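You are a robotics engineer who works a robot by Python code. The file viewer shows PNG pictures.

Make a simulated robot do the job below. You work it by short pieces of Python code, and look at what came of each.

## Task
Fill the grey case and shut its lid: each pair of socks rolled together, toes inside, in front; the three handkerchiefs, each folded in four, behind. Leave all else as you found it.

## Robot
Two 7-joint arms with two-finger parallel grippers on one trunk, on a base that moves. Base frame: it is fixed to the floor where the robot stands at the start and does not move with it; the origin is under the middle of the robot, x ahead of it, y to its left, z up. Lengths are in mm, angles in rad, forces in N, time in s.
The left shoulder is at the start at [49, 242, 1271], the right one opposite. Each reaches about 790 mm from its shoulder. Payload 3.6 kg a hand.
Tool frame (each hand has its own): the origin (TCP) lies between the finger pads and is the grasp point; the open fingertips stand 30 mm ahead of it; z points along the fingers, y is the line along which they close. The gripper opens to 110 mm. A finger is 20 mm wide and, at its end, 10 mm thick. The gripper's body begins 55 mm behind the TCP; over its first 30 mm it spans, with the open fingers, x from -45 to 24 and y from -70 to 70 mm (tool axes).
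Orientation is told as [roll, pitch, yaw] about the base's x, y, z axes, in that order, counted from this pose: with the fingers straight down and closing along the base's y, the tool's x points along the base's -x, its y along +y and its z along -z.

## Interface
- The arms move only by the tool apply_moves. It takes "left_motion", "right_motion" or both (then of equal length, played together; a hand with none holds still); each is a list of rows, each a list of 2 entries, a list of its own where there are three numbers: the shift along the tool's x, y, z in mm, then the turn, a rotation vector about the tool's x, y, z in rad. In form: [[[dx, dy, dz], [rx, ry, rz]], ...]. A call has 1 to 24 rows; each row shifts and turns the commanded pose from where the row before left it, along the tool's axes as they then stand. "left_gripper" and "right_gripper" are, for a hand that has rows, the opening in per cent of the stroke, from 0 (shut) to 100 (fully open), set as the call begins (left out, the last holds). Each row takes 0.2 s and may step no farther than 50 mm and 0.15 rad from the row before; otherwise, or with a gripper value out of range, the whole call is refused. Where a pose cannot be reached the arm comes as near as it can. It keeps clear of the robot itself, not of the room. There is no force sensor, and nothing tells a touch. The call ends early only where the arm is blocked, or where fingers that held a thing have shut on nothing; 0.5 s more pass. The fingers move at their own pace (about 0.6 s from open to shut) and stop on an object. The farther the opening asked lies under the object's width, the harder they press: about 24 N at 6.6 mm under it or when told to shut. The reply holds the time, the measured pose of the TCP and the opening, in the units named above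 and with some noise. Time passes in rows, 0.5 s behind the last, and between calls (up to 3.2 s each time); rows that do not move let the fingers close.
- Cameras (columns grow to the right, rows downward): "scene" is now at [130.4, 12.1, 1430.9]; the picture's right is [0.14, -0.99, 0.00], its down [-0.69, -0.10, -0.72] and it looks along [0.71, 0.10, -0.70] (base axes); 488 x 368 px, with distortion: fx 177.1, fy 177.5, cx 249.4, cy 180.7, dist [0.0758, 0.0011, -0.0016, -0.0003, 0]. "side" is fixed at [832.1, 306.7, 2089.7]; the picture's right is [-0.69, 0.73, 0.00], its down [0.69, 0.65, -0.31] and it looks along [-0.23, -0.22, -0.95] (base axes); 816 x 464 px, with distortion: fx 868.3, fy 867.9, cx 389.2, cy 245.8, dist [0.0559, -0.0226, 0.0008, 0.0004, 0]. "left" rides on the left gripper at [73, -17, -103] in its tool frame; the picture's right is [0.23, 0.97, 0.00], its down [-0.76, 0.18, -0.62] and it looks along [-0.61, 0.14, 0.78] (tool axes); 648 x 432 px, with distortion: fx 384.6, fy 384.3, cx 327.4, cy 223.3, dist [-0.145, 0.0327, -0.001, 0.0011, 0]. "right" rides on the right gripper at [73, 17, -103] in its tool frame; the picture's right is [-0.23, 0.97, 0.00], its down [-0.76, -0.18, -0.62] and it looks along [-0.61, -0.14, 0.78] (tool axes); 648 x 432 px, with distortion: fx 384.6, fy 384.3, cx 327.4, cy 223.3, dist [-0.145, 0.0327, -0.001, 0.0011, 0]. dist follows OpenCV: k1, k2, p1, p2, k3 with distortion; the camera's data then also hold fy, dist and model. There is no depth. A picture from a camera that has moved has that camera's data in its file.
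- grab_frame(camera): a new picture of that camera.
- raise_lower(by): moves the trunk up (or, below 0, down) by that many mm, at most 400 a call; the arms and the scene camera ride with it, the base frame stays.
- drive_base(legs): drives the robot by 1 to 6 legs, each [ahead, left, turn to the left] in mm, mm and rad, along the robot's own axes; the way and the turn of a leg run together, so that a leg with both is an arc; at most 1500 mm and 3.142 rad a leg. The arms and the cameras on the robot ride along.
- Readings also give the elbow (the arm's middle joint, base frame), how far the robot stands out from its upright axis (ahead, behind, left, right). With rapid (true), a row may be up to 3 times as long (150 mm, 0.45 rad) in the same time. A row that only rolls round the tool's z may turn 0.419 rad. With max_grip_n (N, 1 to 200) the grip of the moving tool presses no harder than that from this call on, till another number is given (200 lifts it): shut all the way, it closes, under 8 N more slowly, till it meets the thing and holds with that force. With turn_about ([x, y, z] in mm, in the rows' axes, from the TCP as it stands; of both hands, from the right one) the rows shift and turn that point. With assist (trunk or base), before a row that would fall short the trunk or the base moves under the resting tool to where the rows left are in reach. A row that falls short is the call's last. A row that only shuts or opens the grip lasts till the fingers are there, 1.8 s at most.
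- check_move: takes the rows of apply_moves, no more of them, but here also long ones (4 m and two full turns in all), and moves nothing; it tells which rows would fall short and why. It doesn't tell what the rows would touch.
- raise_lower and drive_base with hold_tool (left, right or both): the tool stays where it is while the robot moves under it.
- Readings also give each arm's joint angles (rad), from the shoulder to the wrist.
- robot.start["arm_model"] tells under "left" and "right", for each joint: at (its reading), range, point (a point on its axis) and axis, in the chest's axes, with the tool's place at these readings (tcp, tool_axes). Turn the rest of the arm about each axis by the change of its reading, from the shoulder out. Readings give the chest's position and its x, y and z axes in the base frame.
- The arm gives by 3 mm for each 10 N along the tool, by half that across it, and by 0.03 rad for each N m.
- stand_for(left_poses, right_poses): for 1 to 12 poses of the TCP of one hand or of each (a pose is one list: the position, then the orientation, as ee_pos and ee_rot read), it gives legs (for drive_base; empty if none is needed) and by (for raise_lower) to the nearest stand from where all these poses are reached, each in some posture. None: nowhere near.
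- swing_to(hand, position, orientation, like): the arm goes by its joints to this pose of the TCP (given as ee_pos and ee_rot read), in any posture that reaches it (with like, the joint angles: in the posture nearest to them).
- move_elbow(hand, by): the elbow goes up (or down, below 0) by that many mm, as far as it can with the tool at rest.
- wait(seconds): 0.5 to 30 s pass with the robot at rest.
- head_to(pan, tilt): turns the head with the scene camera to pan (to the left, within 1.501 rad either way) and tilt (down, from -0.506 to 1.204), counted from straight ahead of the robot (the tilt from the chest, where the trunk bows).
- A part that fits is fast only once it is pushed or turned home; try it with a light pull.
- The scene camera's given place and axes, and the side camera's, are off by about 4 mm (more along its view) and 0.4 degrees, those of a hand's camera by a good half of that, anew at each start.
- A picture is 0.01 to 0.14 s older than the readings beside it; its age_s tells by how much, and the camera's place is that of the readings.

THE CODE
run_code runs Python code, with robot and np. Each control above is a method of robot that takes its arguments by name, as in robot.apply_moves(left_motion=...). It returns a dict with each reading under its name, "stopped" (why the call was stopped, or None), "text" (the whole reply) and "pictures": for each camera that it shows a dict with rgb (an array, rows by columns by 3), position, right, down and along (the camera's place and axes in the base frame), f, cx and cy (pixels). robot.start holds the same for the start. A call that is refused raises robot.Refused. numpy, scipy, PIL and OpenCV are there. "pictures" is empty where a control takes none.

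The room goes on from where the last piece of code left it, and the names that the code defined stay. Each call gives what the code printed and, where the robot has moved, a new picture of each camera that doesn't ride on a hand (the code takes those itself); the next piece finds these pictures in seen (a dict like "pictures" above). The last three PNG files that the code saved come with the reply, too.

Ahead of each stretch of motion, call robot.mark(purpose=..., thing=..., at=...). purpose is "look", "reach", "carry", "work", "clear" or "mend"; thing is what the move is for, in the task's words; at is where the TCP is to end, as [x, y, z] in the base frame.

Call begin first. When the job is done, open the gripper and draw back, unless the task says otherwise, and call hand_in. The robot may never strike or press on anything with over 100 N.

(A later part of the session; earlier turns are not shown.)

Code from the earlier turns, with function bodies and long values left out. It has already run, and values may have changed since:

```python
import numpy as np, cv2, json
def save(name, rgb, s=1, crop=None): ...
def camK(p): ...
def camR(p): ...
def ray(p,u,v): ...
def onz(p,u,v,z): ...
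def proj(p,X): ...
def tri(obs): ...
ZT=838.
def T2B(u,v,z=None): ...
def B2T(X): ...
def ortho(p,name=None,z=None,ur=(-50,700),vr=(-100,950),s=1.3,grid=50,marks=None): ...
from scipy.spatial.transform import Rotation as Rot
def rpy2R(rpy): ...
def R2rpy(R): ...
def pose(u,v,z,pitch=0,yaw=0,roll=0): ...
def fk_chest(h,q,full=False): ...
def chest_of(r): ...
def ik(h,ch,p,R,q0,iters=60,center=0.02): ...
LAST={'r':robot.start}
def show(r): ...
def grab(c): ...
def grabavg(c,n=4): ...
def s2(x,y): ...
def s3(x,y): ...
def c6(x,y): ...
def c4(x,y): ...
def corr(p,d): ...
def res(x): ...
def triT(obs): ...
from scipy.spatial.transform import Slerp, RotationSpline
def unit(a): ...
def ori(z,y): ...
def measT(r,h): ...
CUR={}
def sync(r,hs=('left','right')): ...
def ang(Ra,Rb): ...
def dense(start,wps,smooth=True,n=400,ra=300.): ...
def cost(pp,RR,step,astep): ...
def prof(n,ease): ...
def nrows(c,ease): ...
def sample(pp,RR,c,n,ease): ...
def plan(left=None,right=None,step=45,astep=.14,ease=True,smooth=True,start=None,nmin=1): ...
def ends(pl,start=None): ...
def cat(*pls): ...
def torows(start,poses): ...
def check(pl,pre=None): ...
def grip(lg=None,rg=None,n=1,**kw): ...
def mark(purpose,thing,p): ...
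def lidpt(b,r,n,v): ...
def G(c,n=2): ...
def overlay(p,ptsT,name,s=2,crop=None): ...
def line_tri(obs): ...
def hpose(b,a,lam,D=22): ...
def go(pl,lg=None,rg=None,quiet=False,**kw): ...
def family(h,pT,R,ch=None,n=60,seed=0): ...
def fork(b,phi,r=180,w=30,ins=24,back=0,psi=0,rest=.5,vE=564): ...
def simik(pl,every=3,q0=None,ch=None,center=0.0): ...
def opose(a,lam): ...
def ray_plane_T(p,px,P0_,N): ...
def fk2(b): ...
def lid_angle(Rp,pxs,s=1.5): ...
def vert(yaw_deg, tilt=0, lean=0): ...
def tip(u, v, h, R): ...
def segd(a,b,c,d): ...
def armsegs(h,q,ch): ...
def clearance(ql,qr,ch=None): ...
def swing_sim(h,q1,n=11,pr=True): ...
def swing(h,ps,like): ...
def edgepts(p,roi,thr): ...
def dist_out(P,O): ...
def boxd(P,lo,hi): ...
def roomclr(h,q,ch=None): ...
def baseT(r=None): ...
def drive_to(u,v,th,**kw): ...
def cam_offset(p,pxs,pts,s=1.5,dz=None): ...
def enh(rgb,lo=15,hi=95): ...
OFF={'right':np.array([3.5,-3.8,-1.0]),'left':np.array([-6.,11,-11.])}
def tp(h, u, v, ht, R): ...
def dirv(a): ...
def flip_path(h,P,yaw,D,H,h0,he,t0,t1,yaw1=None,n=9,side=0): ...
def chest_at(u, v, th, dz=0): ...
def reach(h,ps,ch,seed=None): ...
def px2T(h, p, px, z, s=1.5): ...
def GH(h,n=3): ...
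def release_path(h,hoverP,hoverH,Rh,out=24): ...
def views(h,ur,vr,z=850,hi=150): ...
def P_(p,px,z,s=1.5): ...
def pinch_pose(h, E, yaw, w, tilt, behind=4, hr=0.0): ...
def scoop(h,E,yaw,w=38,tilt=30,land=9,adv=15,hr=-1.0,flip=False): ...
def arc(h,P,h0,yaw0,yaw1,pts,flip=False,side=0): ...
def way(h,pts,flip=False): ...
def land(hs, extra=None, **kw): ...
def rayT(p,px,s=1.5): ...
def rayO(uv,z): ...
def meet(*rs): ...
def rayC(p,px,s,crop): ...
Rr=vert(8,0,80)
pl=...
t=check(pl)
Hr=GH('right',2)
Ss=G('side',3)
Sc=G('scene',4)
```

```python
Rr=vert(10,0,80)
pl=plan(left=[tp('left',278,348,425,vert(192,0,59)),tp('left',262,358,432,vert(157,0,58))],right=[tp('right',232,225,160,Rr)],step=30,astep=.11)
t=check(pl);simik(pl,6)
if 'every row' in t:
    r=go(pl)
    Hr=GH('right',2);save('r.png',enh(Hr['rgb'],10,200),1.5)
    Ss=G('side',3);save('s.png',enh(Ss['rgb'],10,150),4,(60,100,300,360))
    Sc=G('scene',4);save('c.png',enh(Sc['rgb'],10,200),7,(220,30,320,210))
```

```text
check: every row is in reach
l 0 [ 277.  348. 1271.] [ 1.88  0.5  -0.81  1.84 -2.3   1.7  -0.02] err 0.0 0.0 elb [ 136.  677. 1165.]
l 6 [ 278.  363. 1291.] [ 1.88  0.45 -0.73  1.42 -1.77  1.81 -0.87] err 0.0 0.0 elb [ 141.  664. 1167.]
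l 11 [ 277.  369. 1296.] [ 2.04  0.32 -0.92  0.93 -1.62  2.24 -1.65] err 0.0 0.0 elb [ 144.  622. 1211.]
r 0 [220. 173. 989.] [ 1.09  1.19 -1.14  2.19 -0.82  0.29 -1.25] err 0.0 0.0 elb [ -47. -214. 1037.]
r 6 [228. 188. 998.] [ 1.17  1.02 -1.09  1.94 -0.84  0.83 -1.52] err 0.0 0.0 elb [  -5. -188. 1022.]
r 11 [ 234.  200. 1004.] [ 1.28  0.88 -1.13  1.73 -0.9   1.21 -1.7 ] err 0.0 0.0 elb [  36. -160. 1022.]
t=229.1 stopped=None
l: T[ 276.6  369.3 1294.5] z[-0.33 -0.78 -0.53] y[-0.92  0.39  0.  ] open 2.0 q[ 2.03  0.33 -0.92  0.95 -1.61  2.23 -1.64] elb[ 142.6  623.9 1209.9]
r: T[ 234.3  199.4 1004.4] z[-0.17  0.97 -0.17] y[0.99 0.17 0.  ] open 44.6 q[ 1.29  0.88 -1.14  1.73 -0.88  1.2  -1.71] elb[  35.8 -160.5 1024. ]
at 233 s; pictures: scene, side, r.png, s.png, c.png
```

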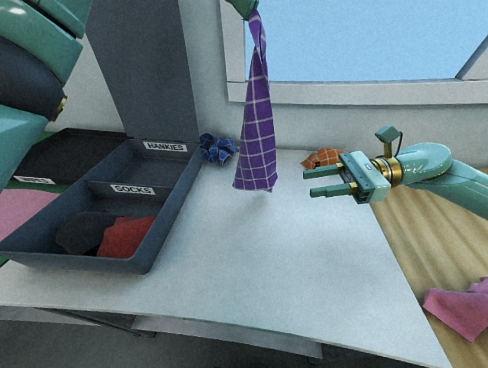

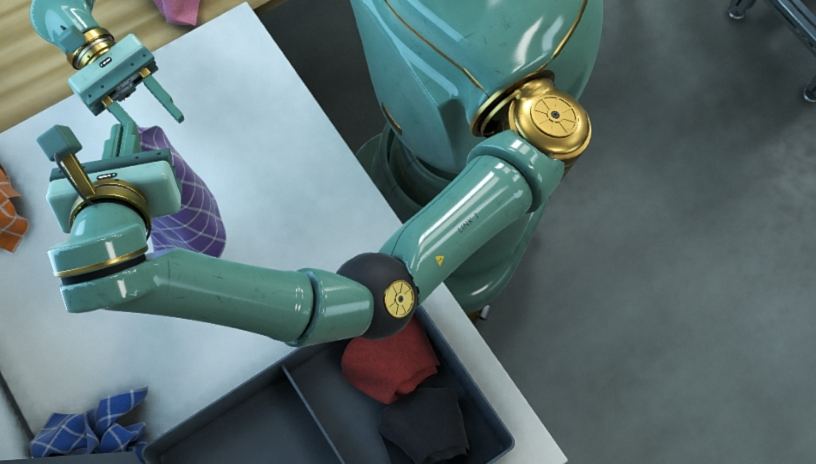

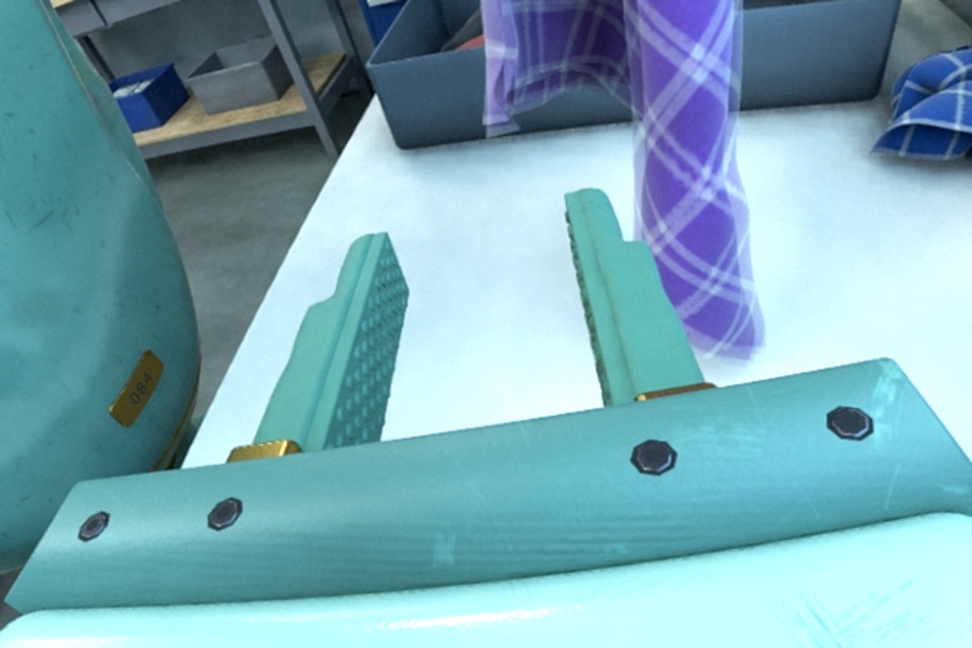

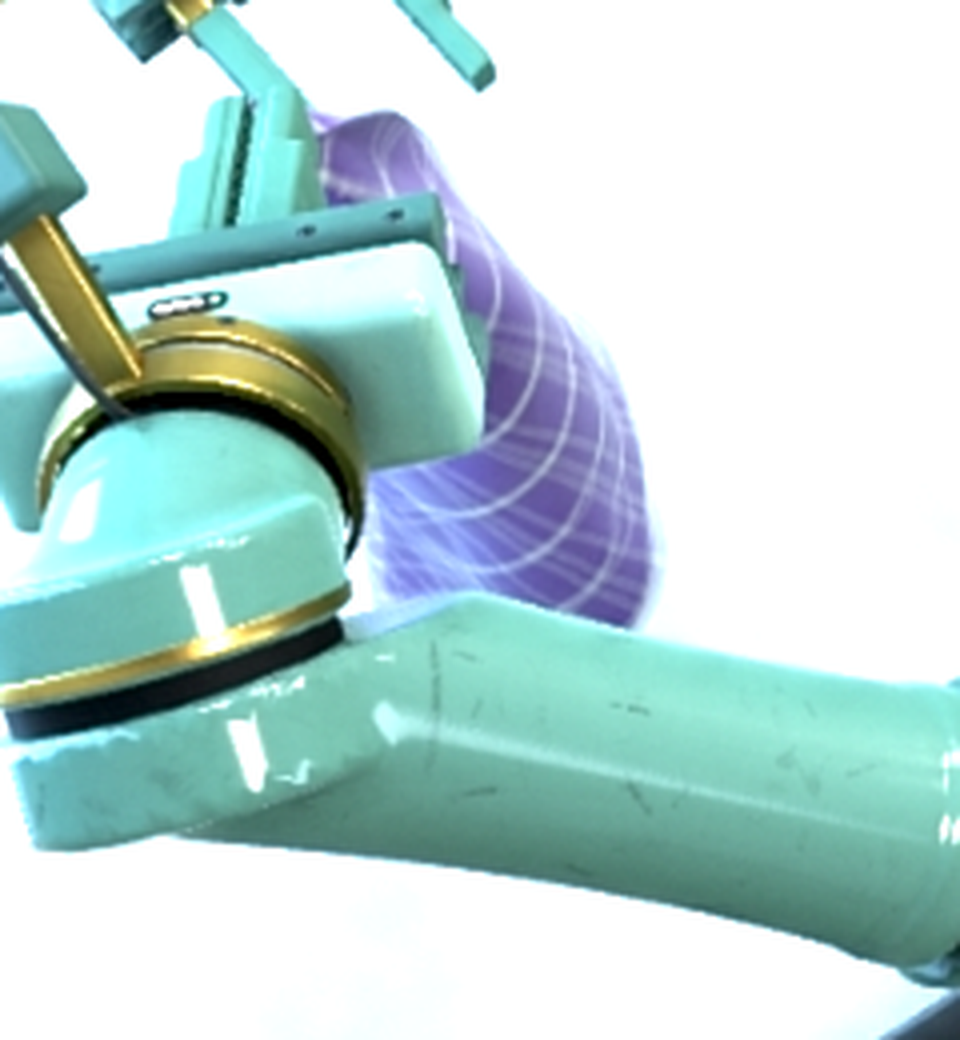

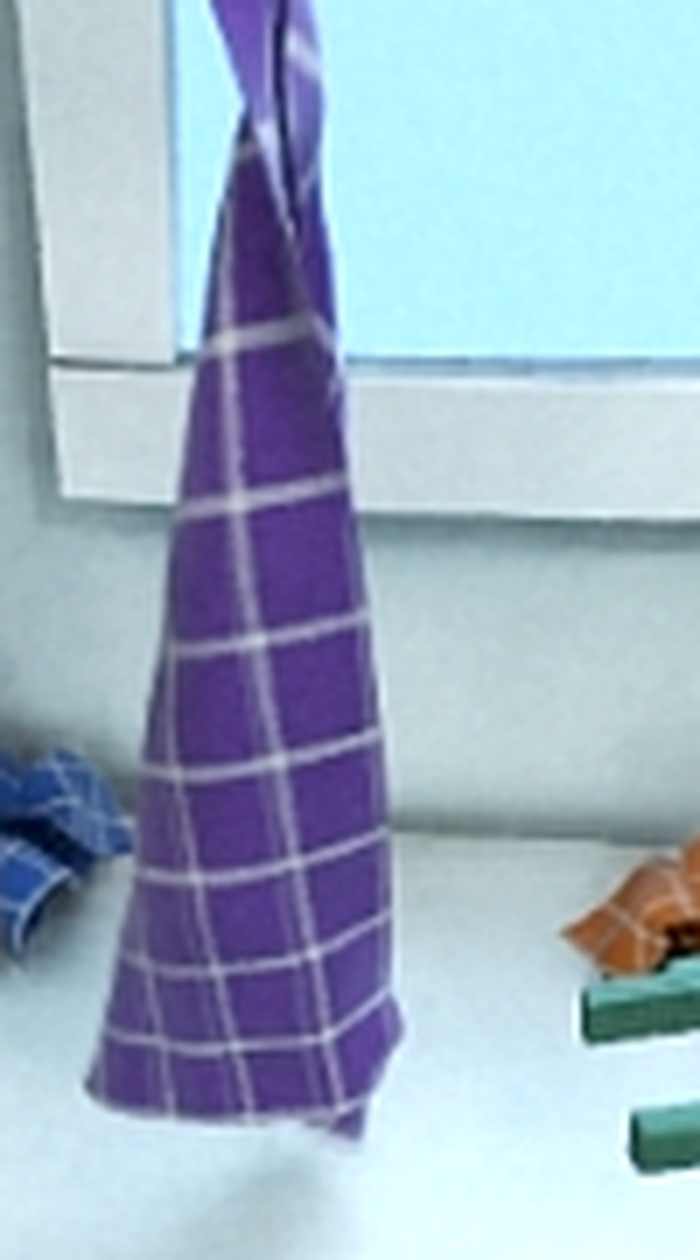

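```python
Hr=GH('right',1);Sc=G('scene',1);Hr2=GH('right',1);Sc2=G('scene',1)
save('r.png',np.hstack([enh(Hr['rgb'],10,200)[0:260,280:540],enh(Hr2['rgb'],10,200)[0:260,280:540]]),3)
save('c.png',np.hstack([enh(Sc['rgb'],10,200)[100:210,220:300],enh(Sc2['rgb'],10,200)[100:210,220:300]]),8)
```

```text
at 233 s; pictures: r.png, c.png
```

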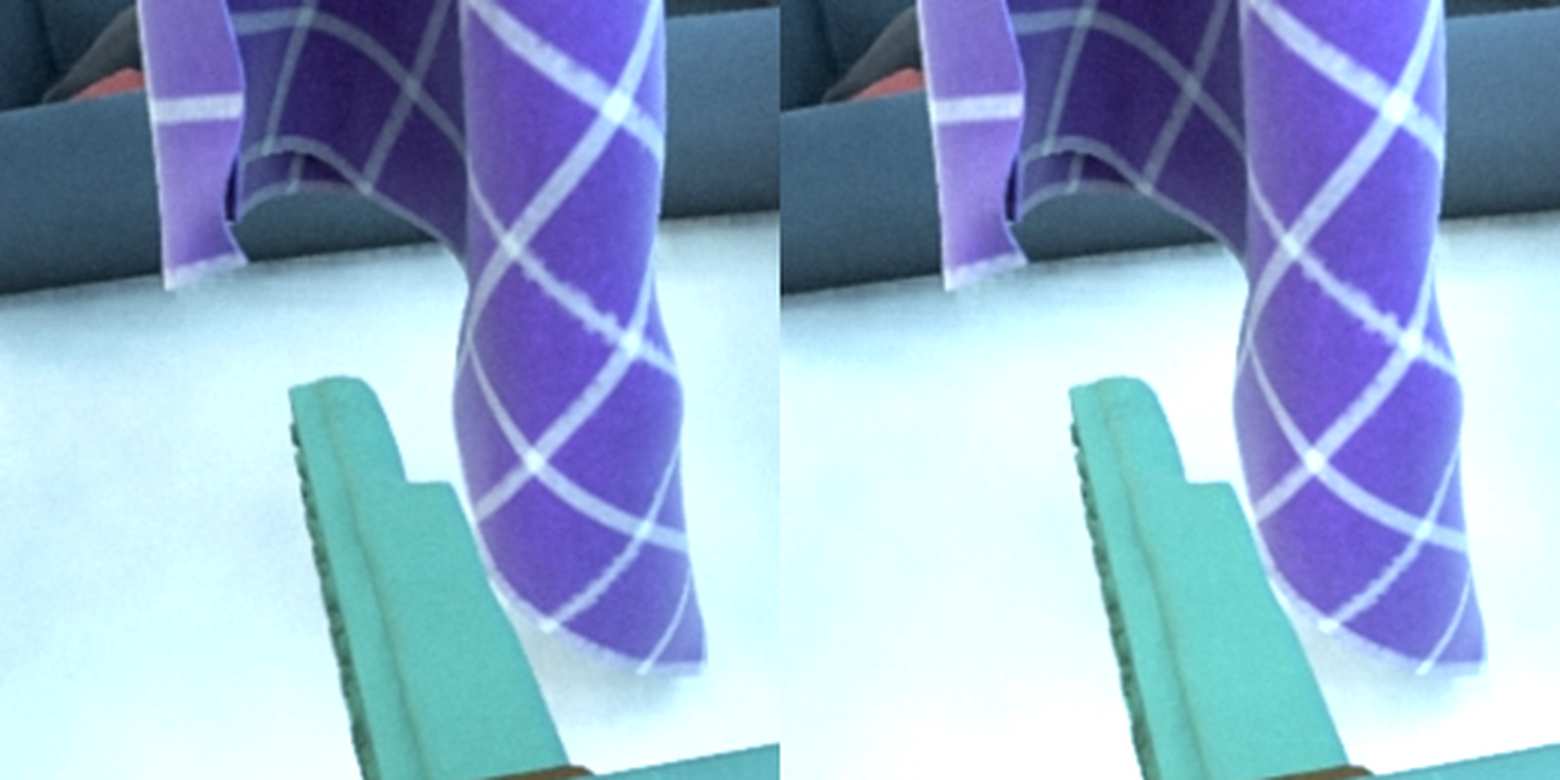

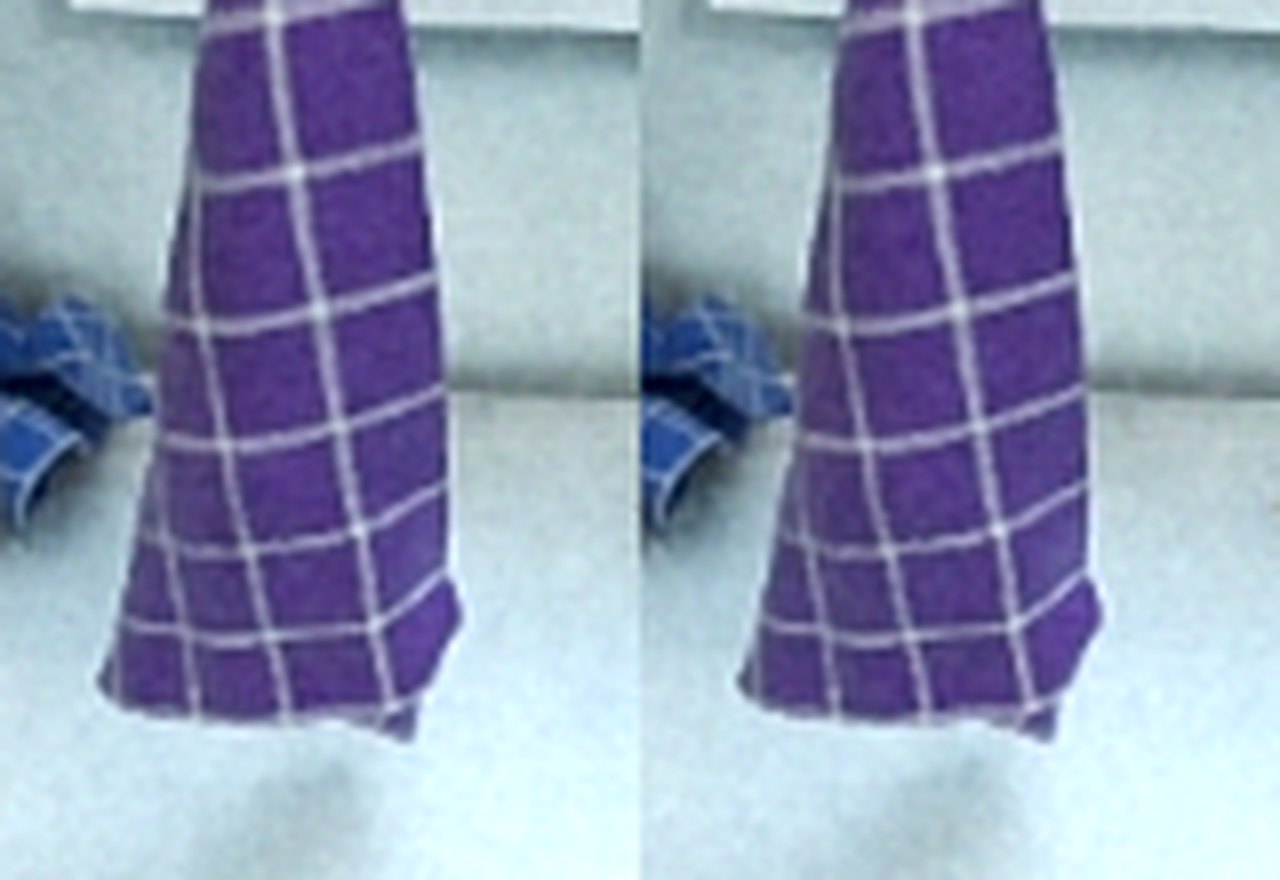

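```python
for nm,a,b in [('A hem',(395,708),(166,287)),('corner',(442,668),(246,263)),('A1',(378,627),(153,113)),('edge1',(447,578),(242,103)),('lobe bottom',(410,742),(703,668))]:
    print(nm,meet(rayC(Sc,a,8,(220,100)),rayC(Hr,b,3,(280,0))))
```

```text
A hem (array([222.5, 307. , 144.3]), [1.6, 1.6])
corner (array([237.9, 295.7, 150.8]), [1.6, 1.6])
A1 (array([225.1, 314.5, 174.5]), [0.7, 0.7])
edge1 (array([242.8, 296.7, 180.1]), [0.4, 0.4])
lobe bottom (array([327.9, 299.4,  23.7]), [5.8, 5.8])
at 233 s; pictures: none, as the robot has not moved
```

```python
Rr=vert(22,0,82);T2=np.array([226.,316.]);za=dirv(112)
pl=plan(right=[tp('right',*(T2-45*za),164,Rr),tp('right',*T2,159,Rr)],step=30)
t=check(pl)
if 'every row' in t:
    r=go(pl,rg=42,quiet=True)
    Hr=GH('right',1);save('r.png',enh(Hr['rgb'],10,200),1.5)
    Sc=G('scene',2);save('c.png',enh(Sc['rgb'],10,200),8,(220,100,340,210))
```

```text
check: every row is in reach
at 235 s; pictures: scene, side, r.png, c.png
```

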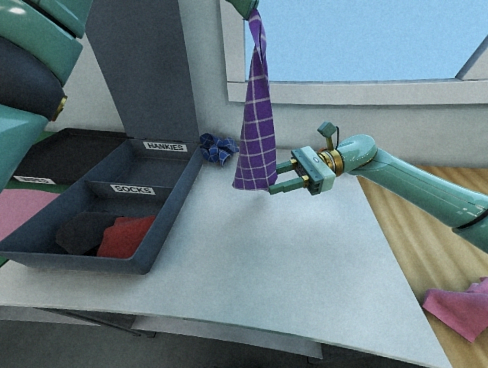

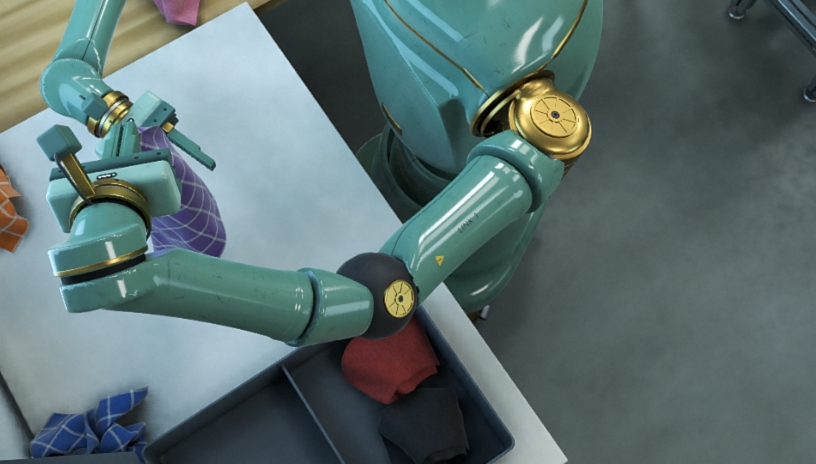

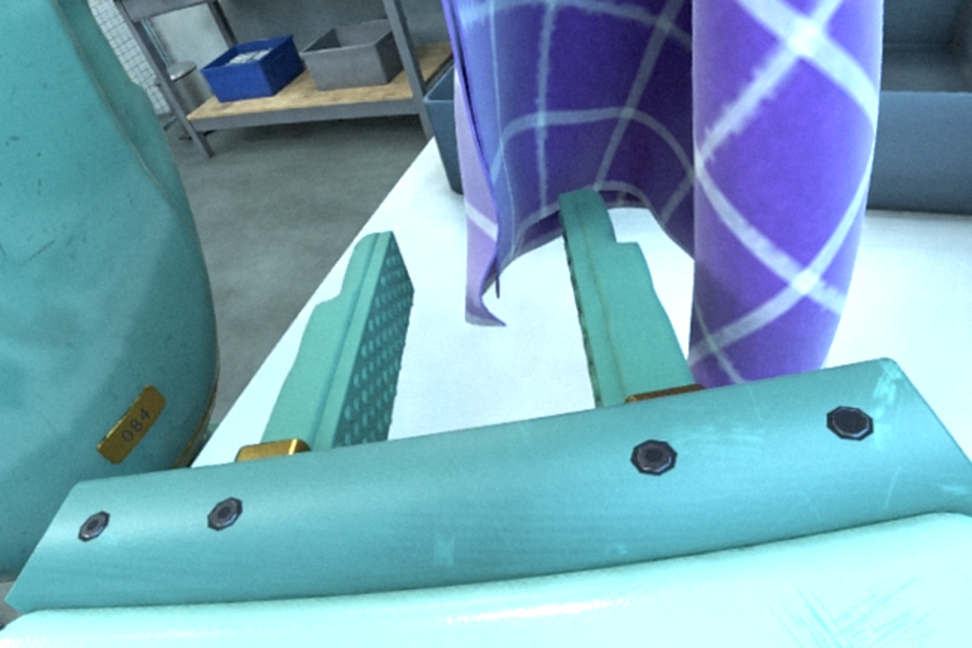

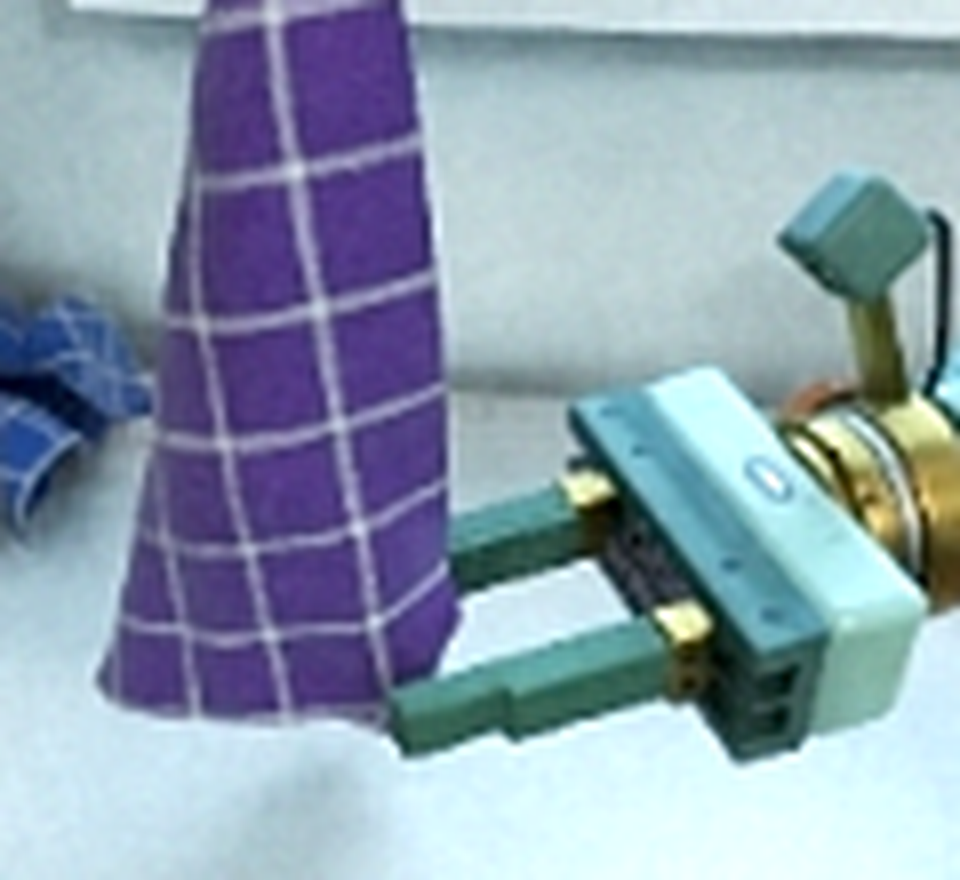

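```python
Hr=GH('right',4);save('r.png',enh(Hr['rgb'],15,150),5,(280,0,480,240))
```

```text
at 235 s; pictures: r.png
```

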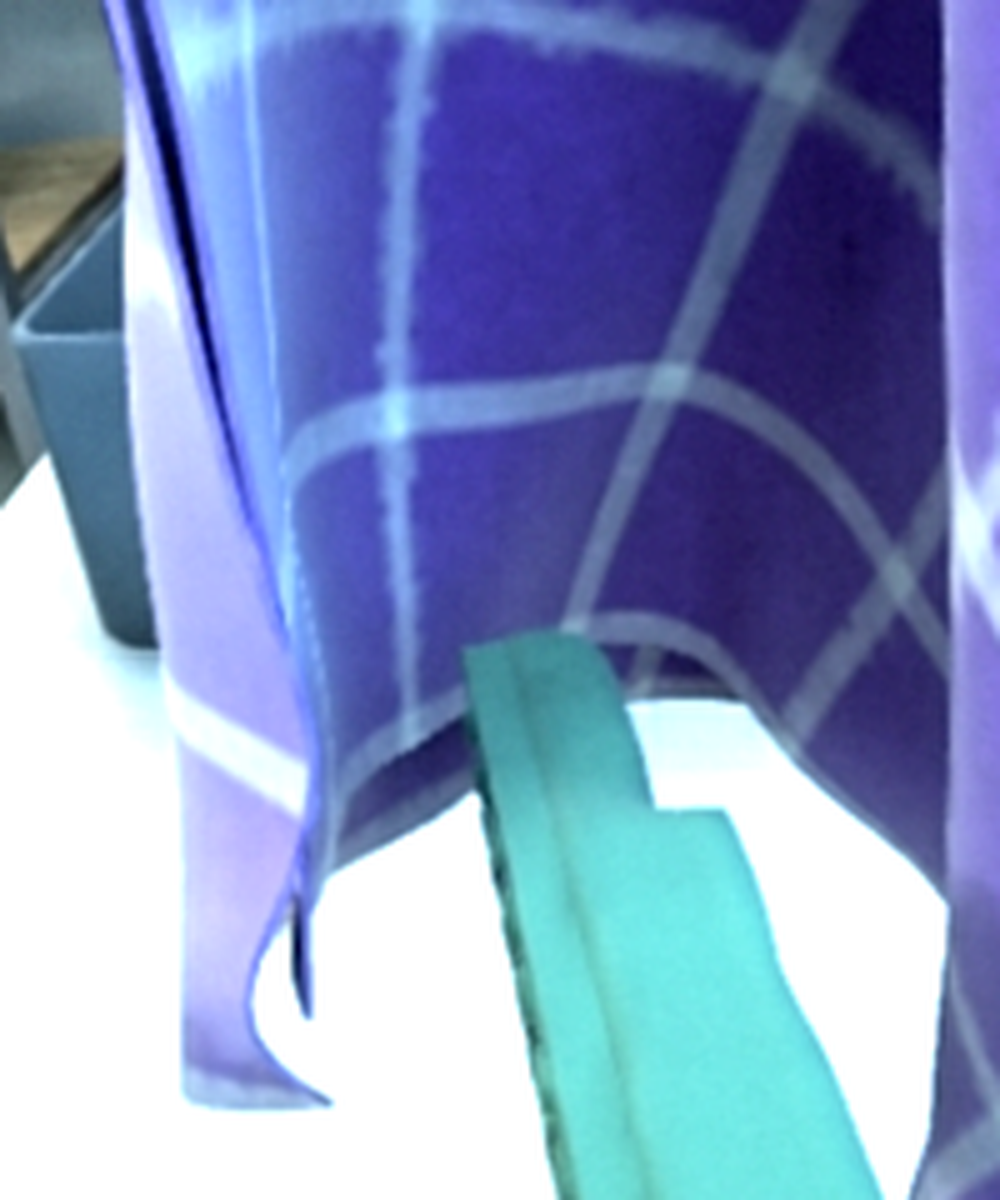

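```python
save('r2.png',enh(Hr2['rgb'],10,150),8,(310,0,430,120))
for nm,a,b in [('C2',(246,263),(331,1103)),('C4',(235,221),(308,1020)),('edge1',(242,105),(306,790)),('inner line1 x',(370,190),(790,735))]:
    print(nm,meet(rayC(Hr2,a,3,(280,0)),rayC(Hr,b,5,(280,0))))
p,R=CUR['right'];print('tip',p+30*R[:,2]+OFF['right']-[0,0,ZT])
```

```text
C2 (array([239.2, 294.5, 152.9]), [0.1, 0.1])
C4 (array([238.6, 295.3, 160.6]), [0.1, 0.1])
edge1 (array([243. , 295.4, 180.8]), [0.2, 0.2])
inner line1 x (array([258. , 382.3, 119.5]), [0.8, 0.8])
tip [226. 316. 159.]
at 235 s; pictures: r2.png
```

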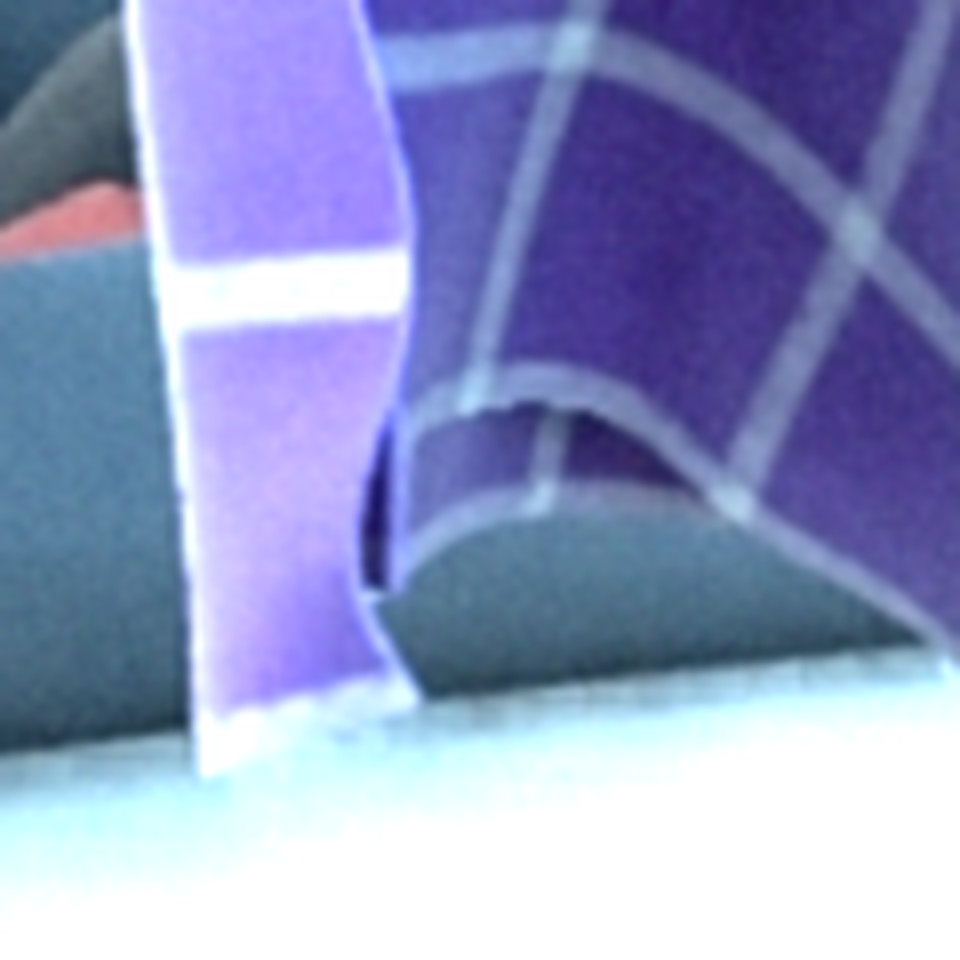

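```python
r=LAST['r'];p,R=measT(r,'right');w=r['right_opening']
for sy,px in[(1,(560,196)),(-1,(391,232))]:
    X=p+OFF['right']+R@np.array([10,sy*w/2,30]);q=(proj(Hr,T2B(*X))[0]+.5)*1.5
    o,d=rayT(Hr,px);print(q.round(1),px,'miss in tool axes',(R.T@(o+d*((X-o)@d)-X)).round(1))
```

```text
[566.7 199.3] (560, 196) miss in tool axes [ 1.  -1.5  0.5]
[407.4 233.1] (391, 232) miss in tool axes [ 1.5 -3.9 -0.5]
at 235 s; pictures: none, as the robot has not moved
```

```python
Rr=vert(22,0,76)
pl=plan(right=[tp('right',*(T2+[-1,-2]),141,Rr)],step=25)
r=go(pl,quiet=True)
r=grip(rg=0,n=2)
Hr=GH('right',2);save('r.png',enh(Hr['rgb'],15,170),4,(220,0,480,260))
Sc=G('scene',2);save('c.png',enh(Sc['rgb'],10,200),8,(220,100,340,210))
```

```text
t=237.3 stopped=None
l: T[ 276.7  369.1 1294.7] z[-0.33 -0.78 -0.53] y[-0.92  0.39  0.  ] open 2.0 q[ 2.04  0.33 -0.92  0.95 -1.61  2.23 -1.64] elb[ 142.8  623.6 1210.9]
r: T[232.6 290.2 986.9] z[-0.36  0.9  -0.24] y[0.93 0.37 0.  ] open 1.7 q[ 1.38  0.58 -1.25  1.55 -1.02  1.31 -1.72] elb[  96.8  -85.9 1019. ]
at 238 s; pictures: scene, side, r.png, c.png
```

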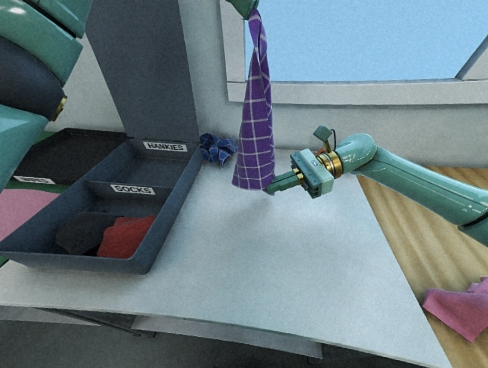

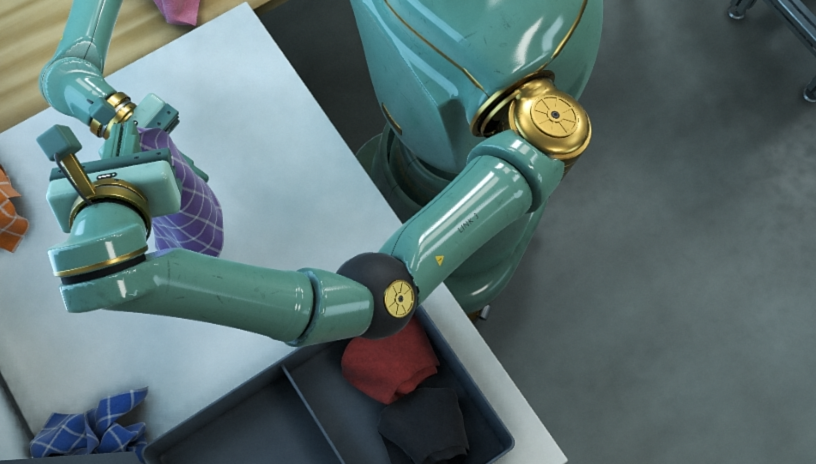

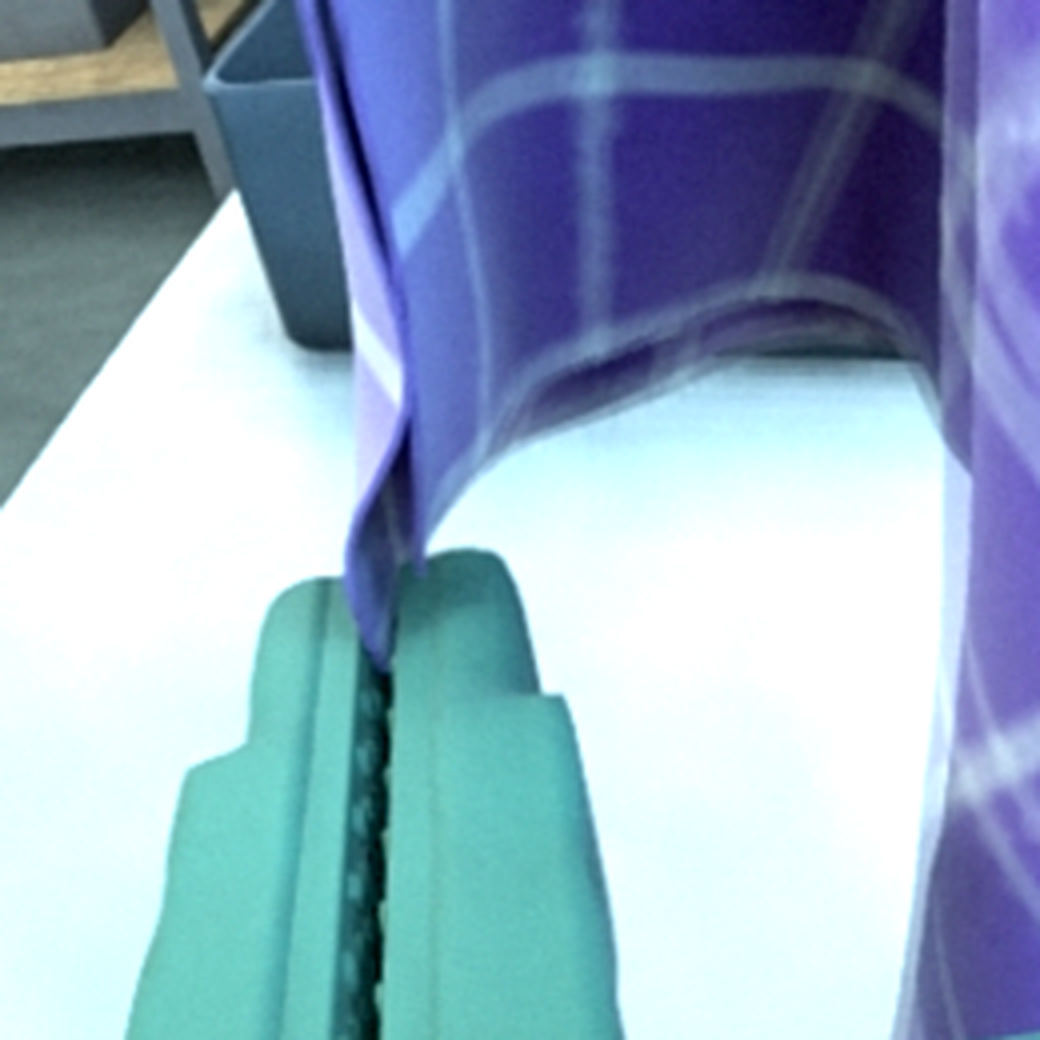

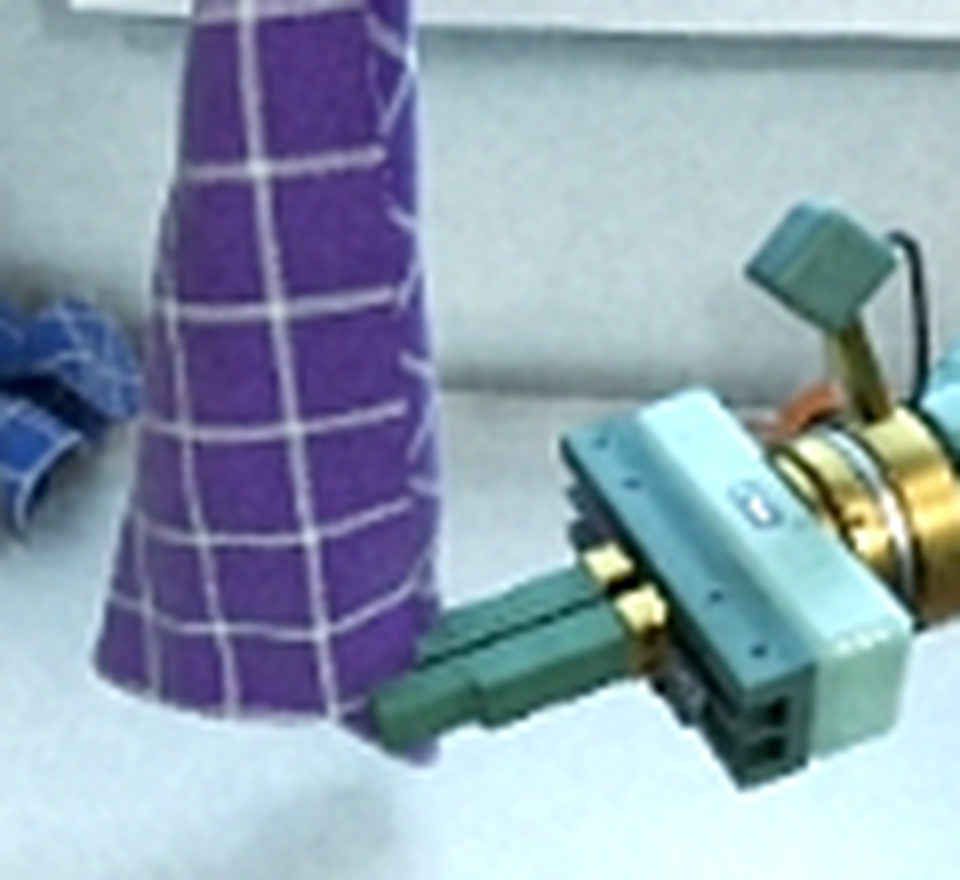

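```python
def tipof(h,ps=None):
    p,R=ps or CUR[h];return p+30*R[:,2]+OFF[h]-[0,0,ZT]
a0=tipof('left');b0=tipof('right');print(a0,b0,np.linalg.norm(a0-b0))
RL0=CUR['left'][1];RR0=CUR['right'][1];RL1=vert(180,0,30);RR1=vert(0,0,20)
def pinchpt(h,ps):
    p,R=ps;off=np.array([-10,0,30.]) if h=='left' else np.array([10,0,24.]);return p+R@off+OFF[h]-[0,0,ZT]
pa=pinchpt('left',CUR['left']);pb=pinchpt('right',CUR['right']);D0=np.linalg.norm(pa-pb);print('pinch dist',D0)
m0=(pa+pb)/2;m1=np.array([235,305,300.]);e0=unit(pa-pb);e1=np.array([0,1,0.])
WL=[];WR=[]
for f in np.linspace(0,1,7)[1:]:
    e=unit(e0*np.sin((1-f)*1.4)+e1*np.sin(f*1.4));m=m0+(m1-m0)*f+[0,0,14*np.sin(np.pi*f)];D=D0-14*min(1,f*3)
    RL=Slerp([0,1],Rot.from_matrix([RL0,RL1]))(f).as_matrix();RR=Slerp([0,1],Rot.from_matrix([RR0,RR1]))(f).as_matrix()
    WL.append((m+e*D/2+[0,0,ZT]-OFF['left']-RL@[-10,0,30],RL));WR.append((m-e*D/2+[0,0,ZT]-OFF['right']-RR@[10,0,24],RR))
def plan2(WL,WR,n):
    # both hands on one clock: way points are equally spaced in time, eased at both ends
    from scipy.interpolate import CubicSpline
    out={};k=len(WL);s=np.linspace(0,1,n+1)[1:];s=.5*s+.5*(1-np.cos(np.pi*s))/2
    for h,W in(('left',WL),('right',WR)):
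        W=[CUR[h]]+list(W);ts=np.linspace(0,1,k+1)
        cs=CubicSpline(ts,np.array([w[0] for w in W]),bc_type='natural');sl=Slerp(ts,Rot.from_matrix([w[1] for w in W]))
        out[h]=[(cs(x),sl(min(x,1)).as_matrix()) for x in s]
    return out
pl=plan2(WL,WR,13)
print([round(np.linalg.norm(pinchpt('left',a)-pinchpt('right',b))) for a,b in zip(pl['left'],pl['right'])])
t=check(pl);simik(pl,6)
if 'every row' in t:
    mark('work','purple handkerchief',[235,170,ZT+325])
    r=go(pl)
```

```text
[262. 358. 432.] [225. 314. 141.] 296.62434155004877
pinch dist 278.8815473815156
[276, 274, 271, 267, 265, 265, 265, 265, 265, 265, 264, 264, 265]
check: every row is in reach
l 0 [ 276.  376. 1296.] [ 2.05  0.35 -0.93  0.96 -1.63  2.24 -1.63] err 0.0 0.0 elb [ 141.  629. 1213.]
l 6 [ 258.  428. 1262.] [ 2.04  0.55 -0.99  1.28 -1.74  2.24 -1.42] err 0.0 0.0 elb [ 121.  688. 1205.]
l 12 [ 240.  432. 1179.] [ 1.93  0.67 -1.01  1.66 -1.87  2.12 -1.11] err 0.0 0.0 elb [ 112.  720. 1170.]
r 0 [232. 281. 994.] [ 1.42  0.62 -1.26  1.59 -1.04  1.3  -1.67] err 0.0 0.0 elb [  95.  -95. 1030.]
r 6 [ 230.  192. 1080.] [ 1.87  0.83 -1.38  1.76 -1.31  1.52 -1.25] err 0.0 0.0 elb [  70. -147. 1143.]
r 12 [ 232.  159. 1158.] [ 2.27  0.72 -1.54  1.67 -1.59  1.92 -1.16] err 0.0 0.0 elb [  63. -120. 1239.]
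t=241.3 stopped=None
l: T[ 239.8  431.6 1177.9] z[-0.   -0.5  -0.86] y[-1.  0. -0.] open 2.0 q[ 1.92  0.67 -1.    1.66 -1.88  2.13 -1.11] elb[ 111.9  720.1 1168. ]
r: T[ 231.2  159.  1157.9] z[ 0.    0.34 -0.94] y[ 1. -0.  0.] open 1.7 q[ 2.28  0.72 -1.54  1.67 -1.59  1.93 -1.16] elb[  62.  -120.1 1239. ]
at 242 s; pictures: scene, side
```

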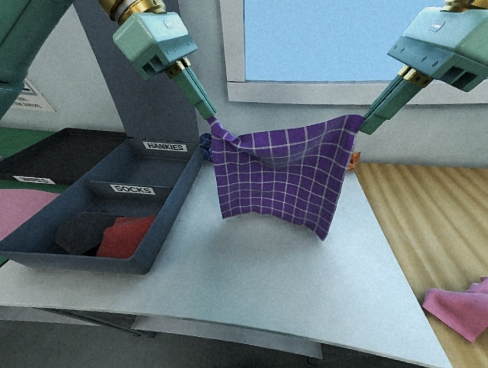

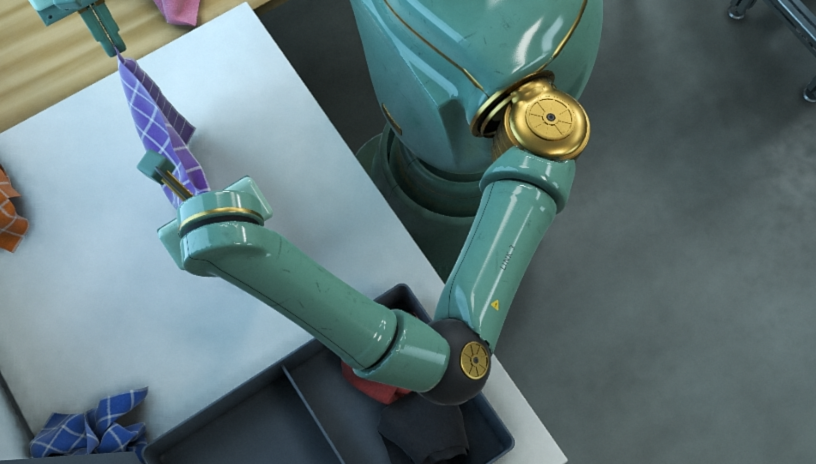

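```python
Sc=G('scene',3);save('c.png',enh(Sc['rgb'],10,200),6,(190,90,390,260))
a=GH('left',1);b=GH('right',1);save('h.png',np.hstack([enh(a['rgb'],10,200),enh(b['rgb'],10,200)]),1.3)
Ss=G('side',2);save('s.png',enh(Ss['rgb'],10,170),4,(80,20,280,260))
```

```text
at 243 s; pictures: c.png, h.png, s.png
```

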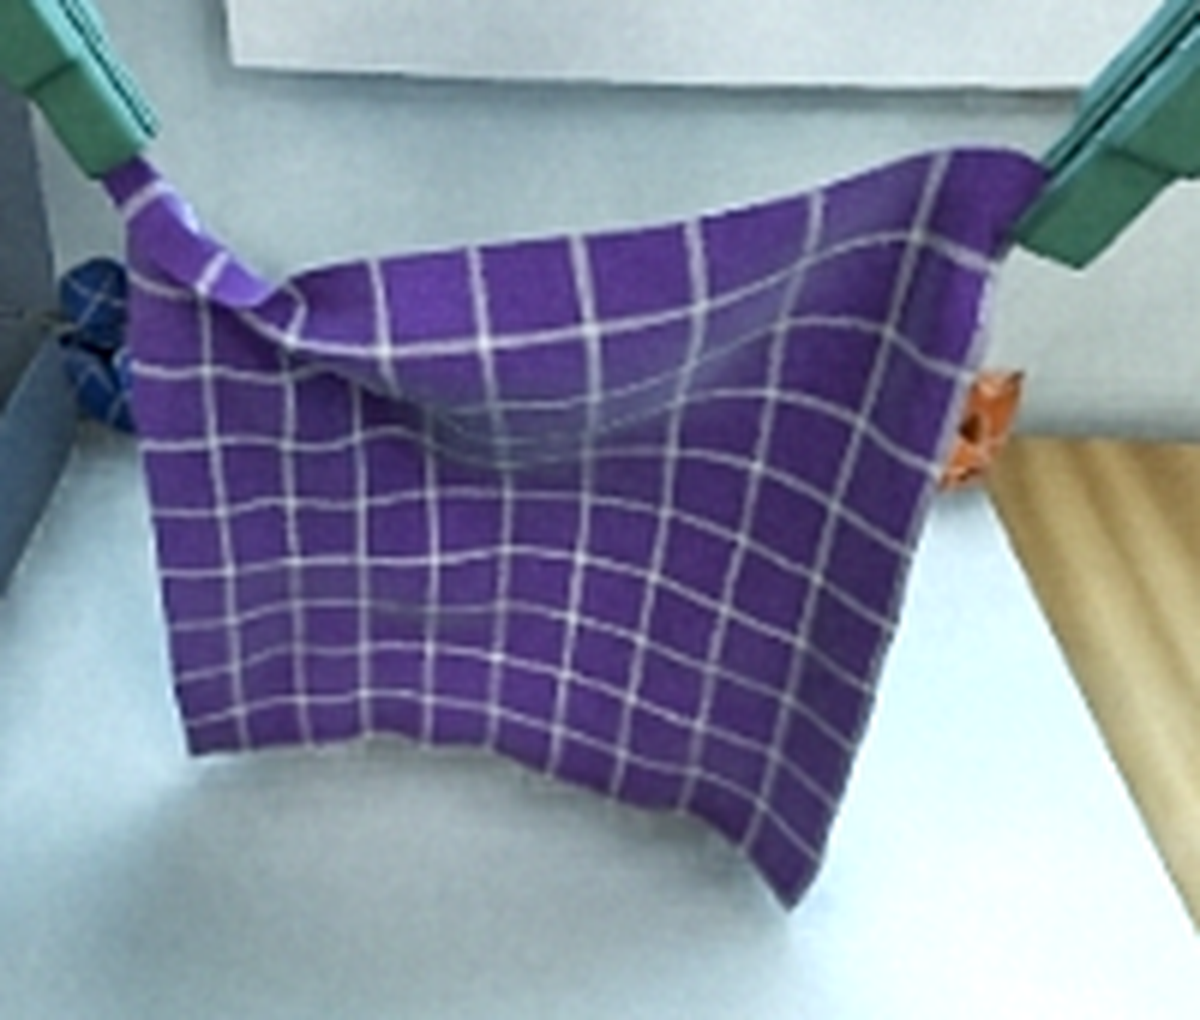

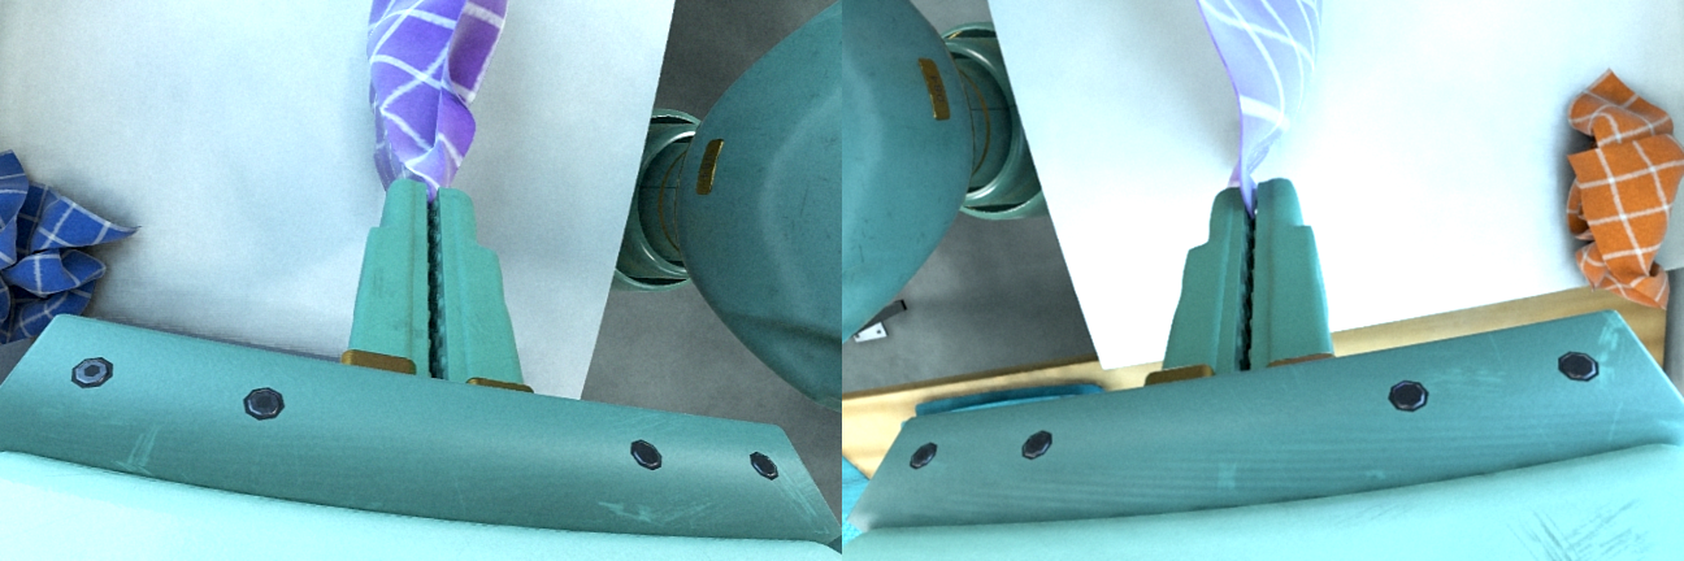

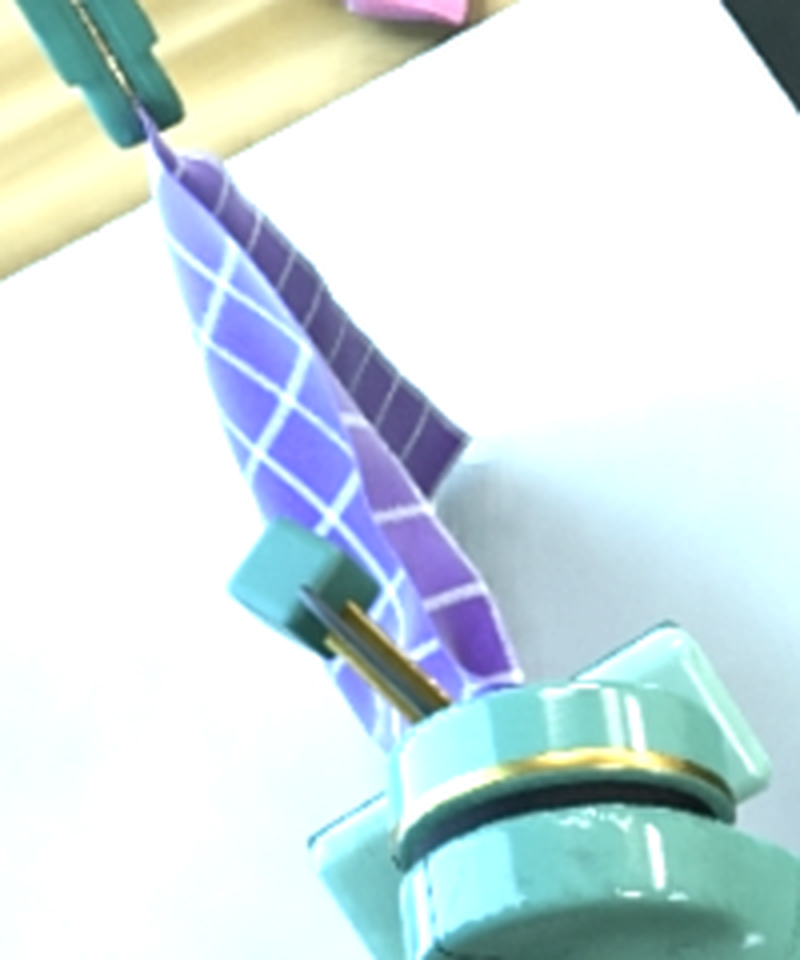

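```python
PO={'left':np.array([-6,0,30.]),'right':np.array([10,0,25.])}
def pp(h,u,v,ht,R):return (np.array([u,v,ZT+ht])-OFF[h]-R@PO[h],R)
def pinchpt(h,ps=None):
    p,R=ps or CUR[h];return p+R@PO[h]+OFF[h]-[0,0,ZT]
print(pinchpt('left'),pinchpt('right'),np.linalg.norm(pinchpt('left')-pinchpt('right')))
vL,vR=440,167
path=[(245,288,0),(290,240,2),(340,192,4),(385,152,6),(412,130,8)]
WL=[pp('left',u,vL,h-6,vert(180,-t,28)) for u,h,t in path];WR=[pp('right',u,vR,h+4,vert(0,t,18)) for u,h,t in path]
pl=plan2(WL,WR,10);t=check(pl)
if 'every row' in t:
    mark('work','purple handkerchief',[412,167,ZT+158])
    r=go(pl)
    Ss=G('side',3);Se=dict(Ss);Se['rgb']=enh(Ss['rgb'],10,190);ortho(Se,'o.png',z=840,ur=(150,480),vr=(90,520),s=2.6,grid=25)
    Sc=G('scene',3);save('c.png',enh(Sc['rgb'],10,200),6,(190,90,390,260))
    a=GH('left',1);b=GH('right',1);save('h.png',np.hstack([enh(a['rgb'],10,200),enh(b['rgb'],10,200)]),1.3)
```

```text
[235.         433.97667208 302.        ] [235.         172.90124645 299.06030738] 261.0919754740895
check: every row is in reach
t=245.7 stopped=None
l: T[ 414.   436.8 1000.8] z[ 0.12 -0.47 -0.87] y[-0.99  0.   -0.14] open 2.0 q[ 1.69  0.47 -1.19  1.11 -2.02  1.73 -1.51] elb[ 144.5  663.3 1100. ]
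r: T[405.6 152.6 993.1] z[ 0.13  0.31 -0.94] y[ 0.99 -0.    0.13] open 1.7 q[ 1.92  0.46 -1.65  1.11 -1.73  1.58 -1.46] elb[ 129.6  -51.  1155.9]
at 246 s; pictures: scene, side, o.png, c.png, h.png
```

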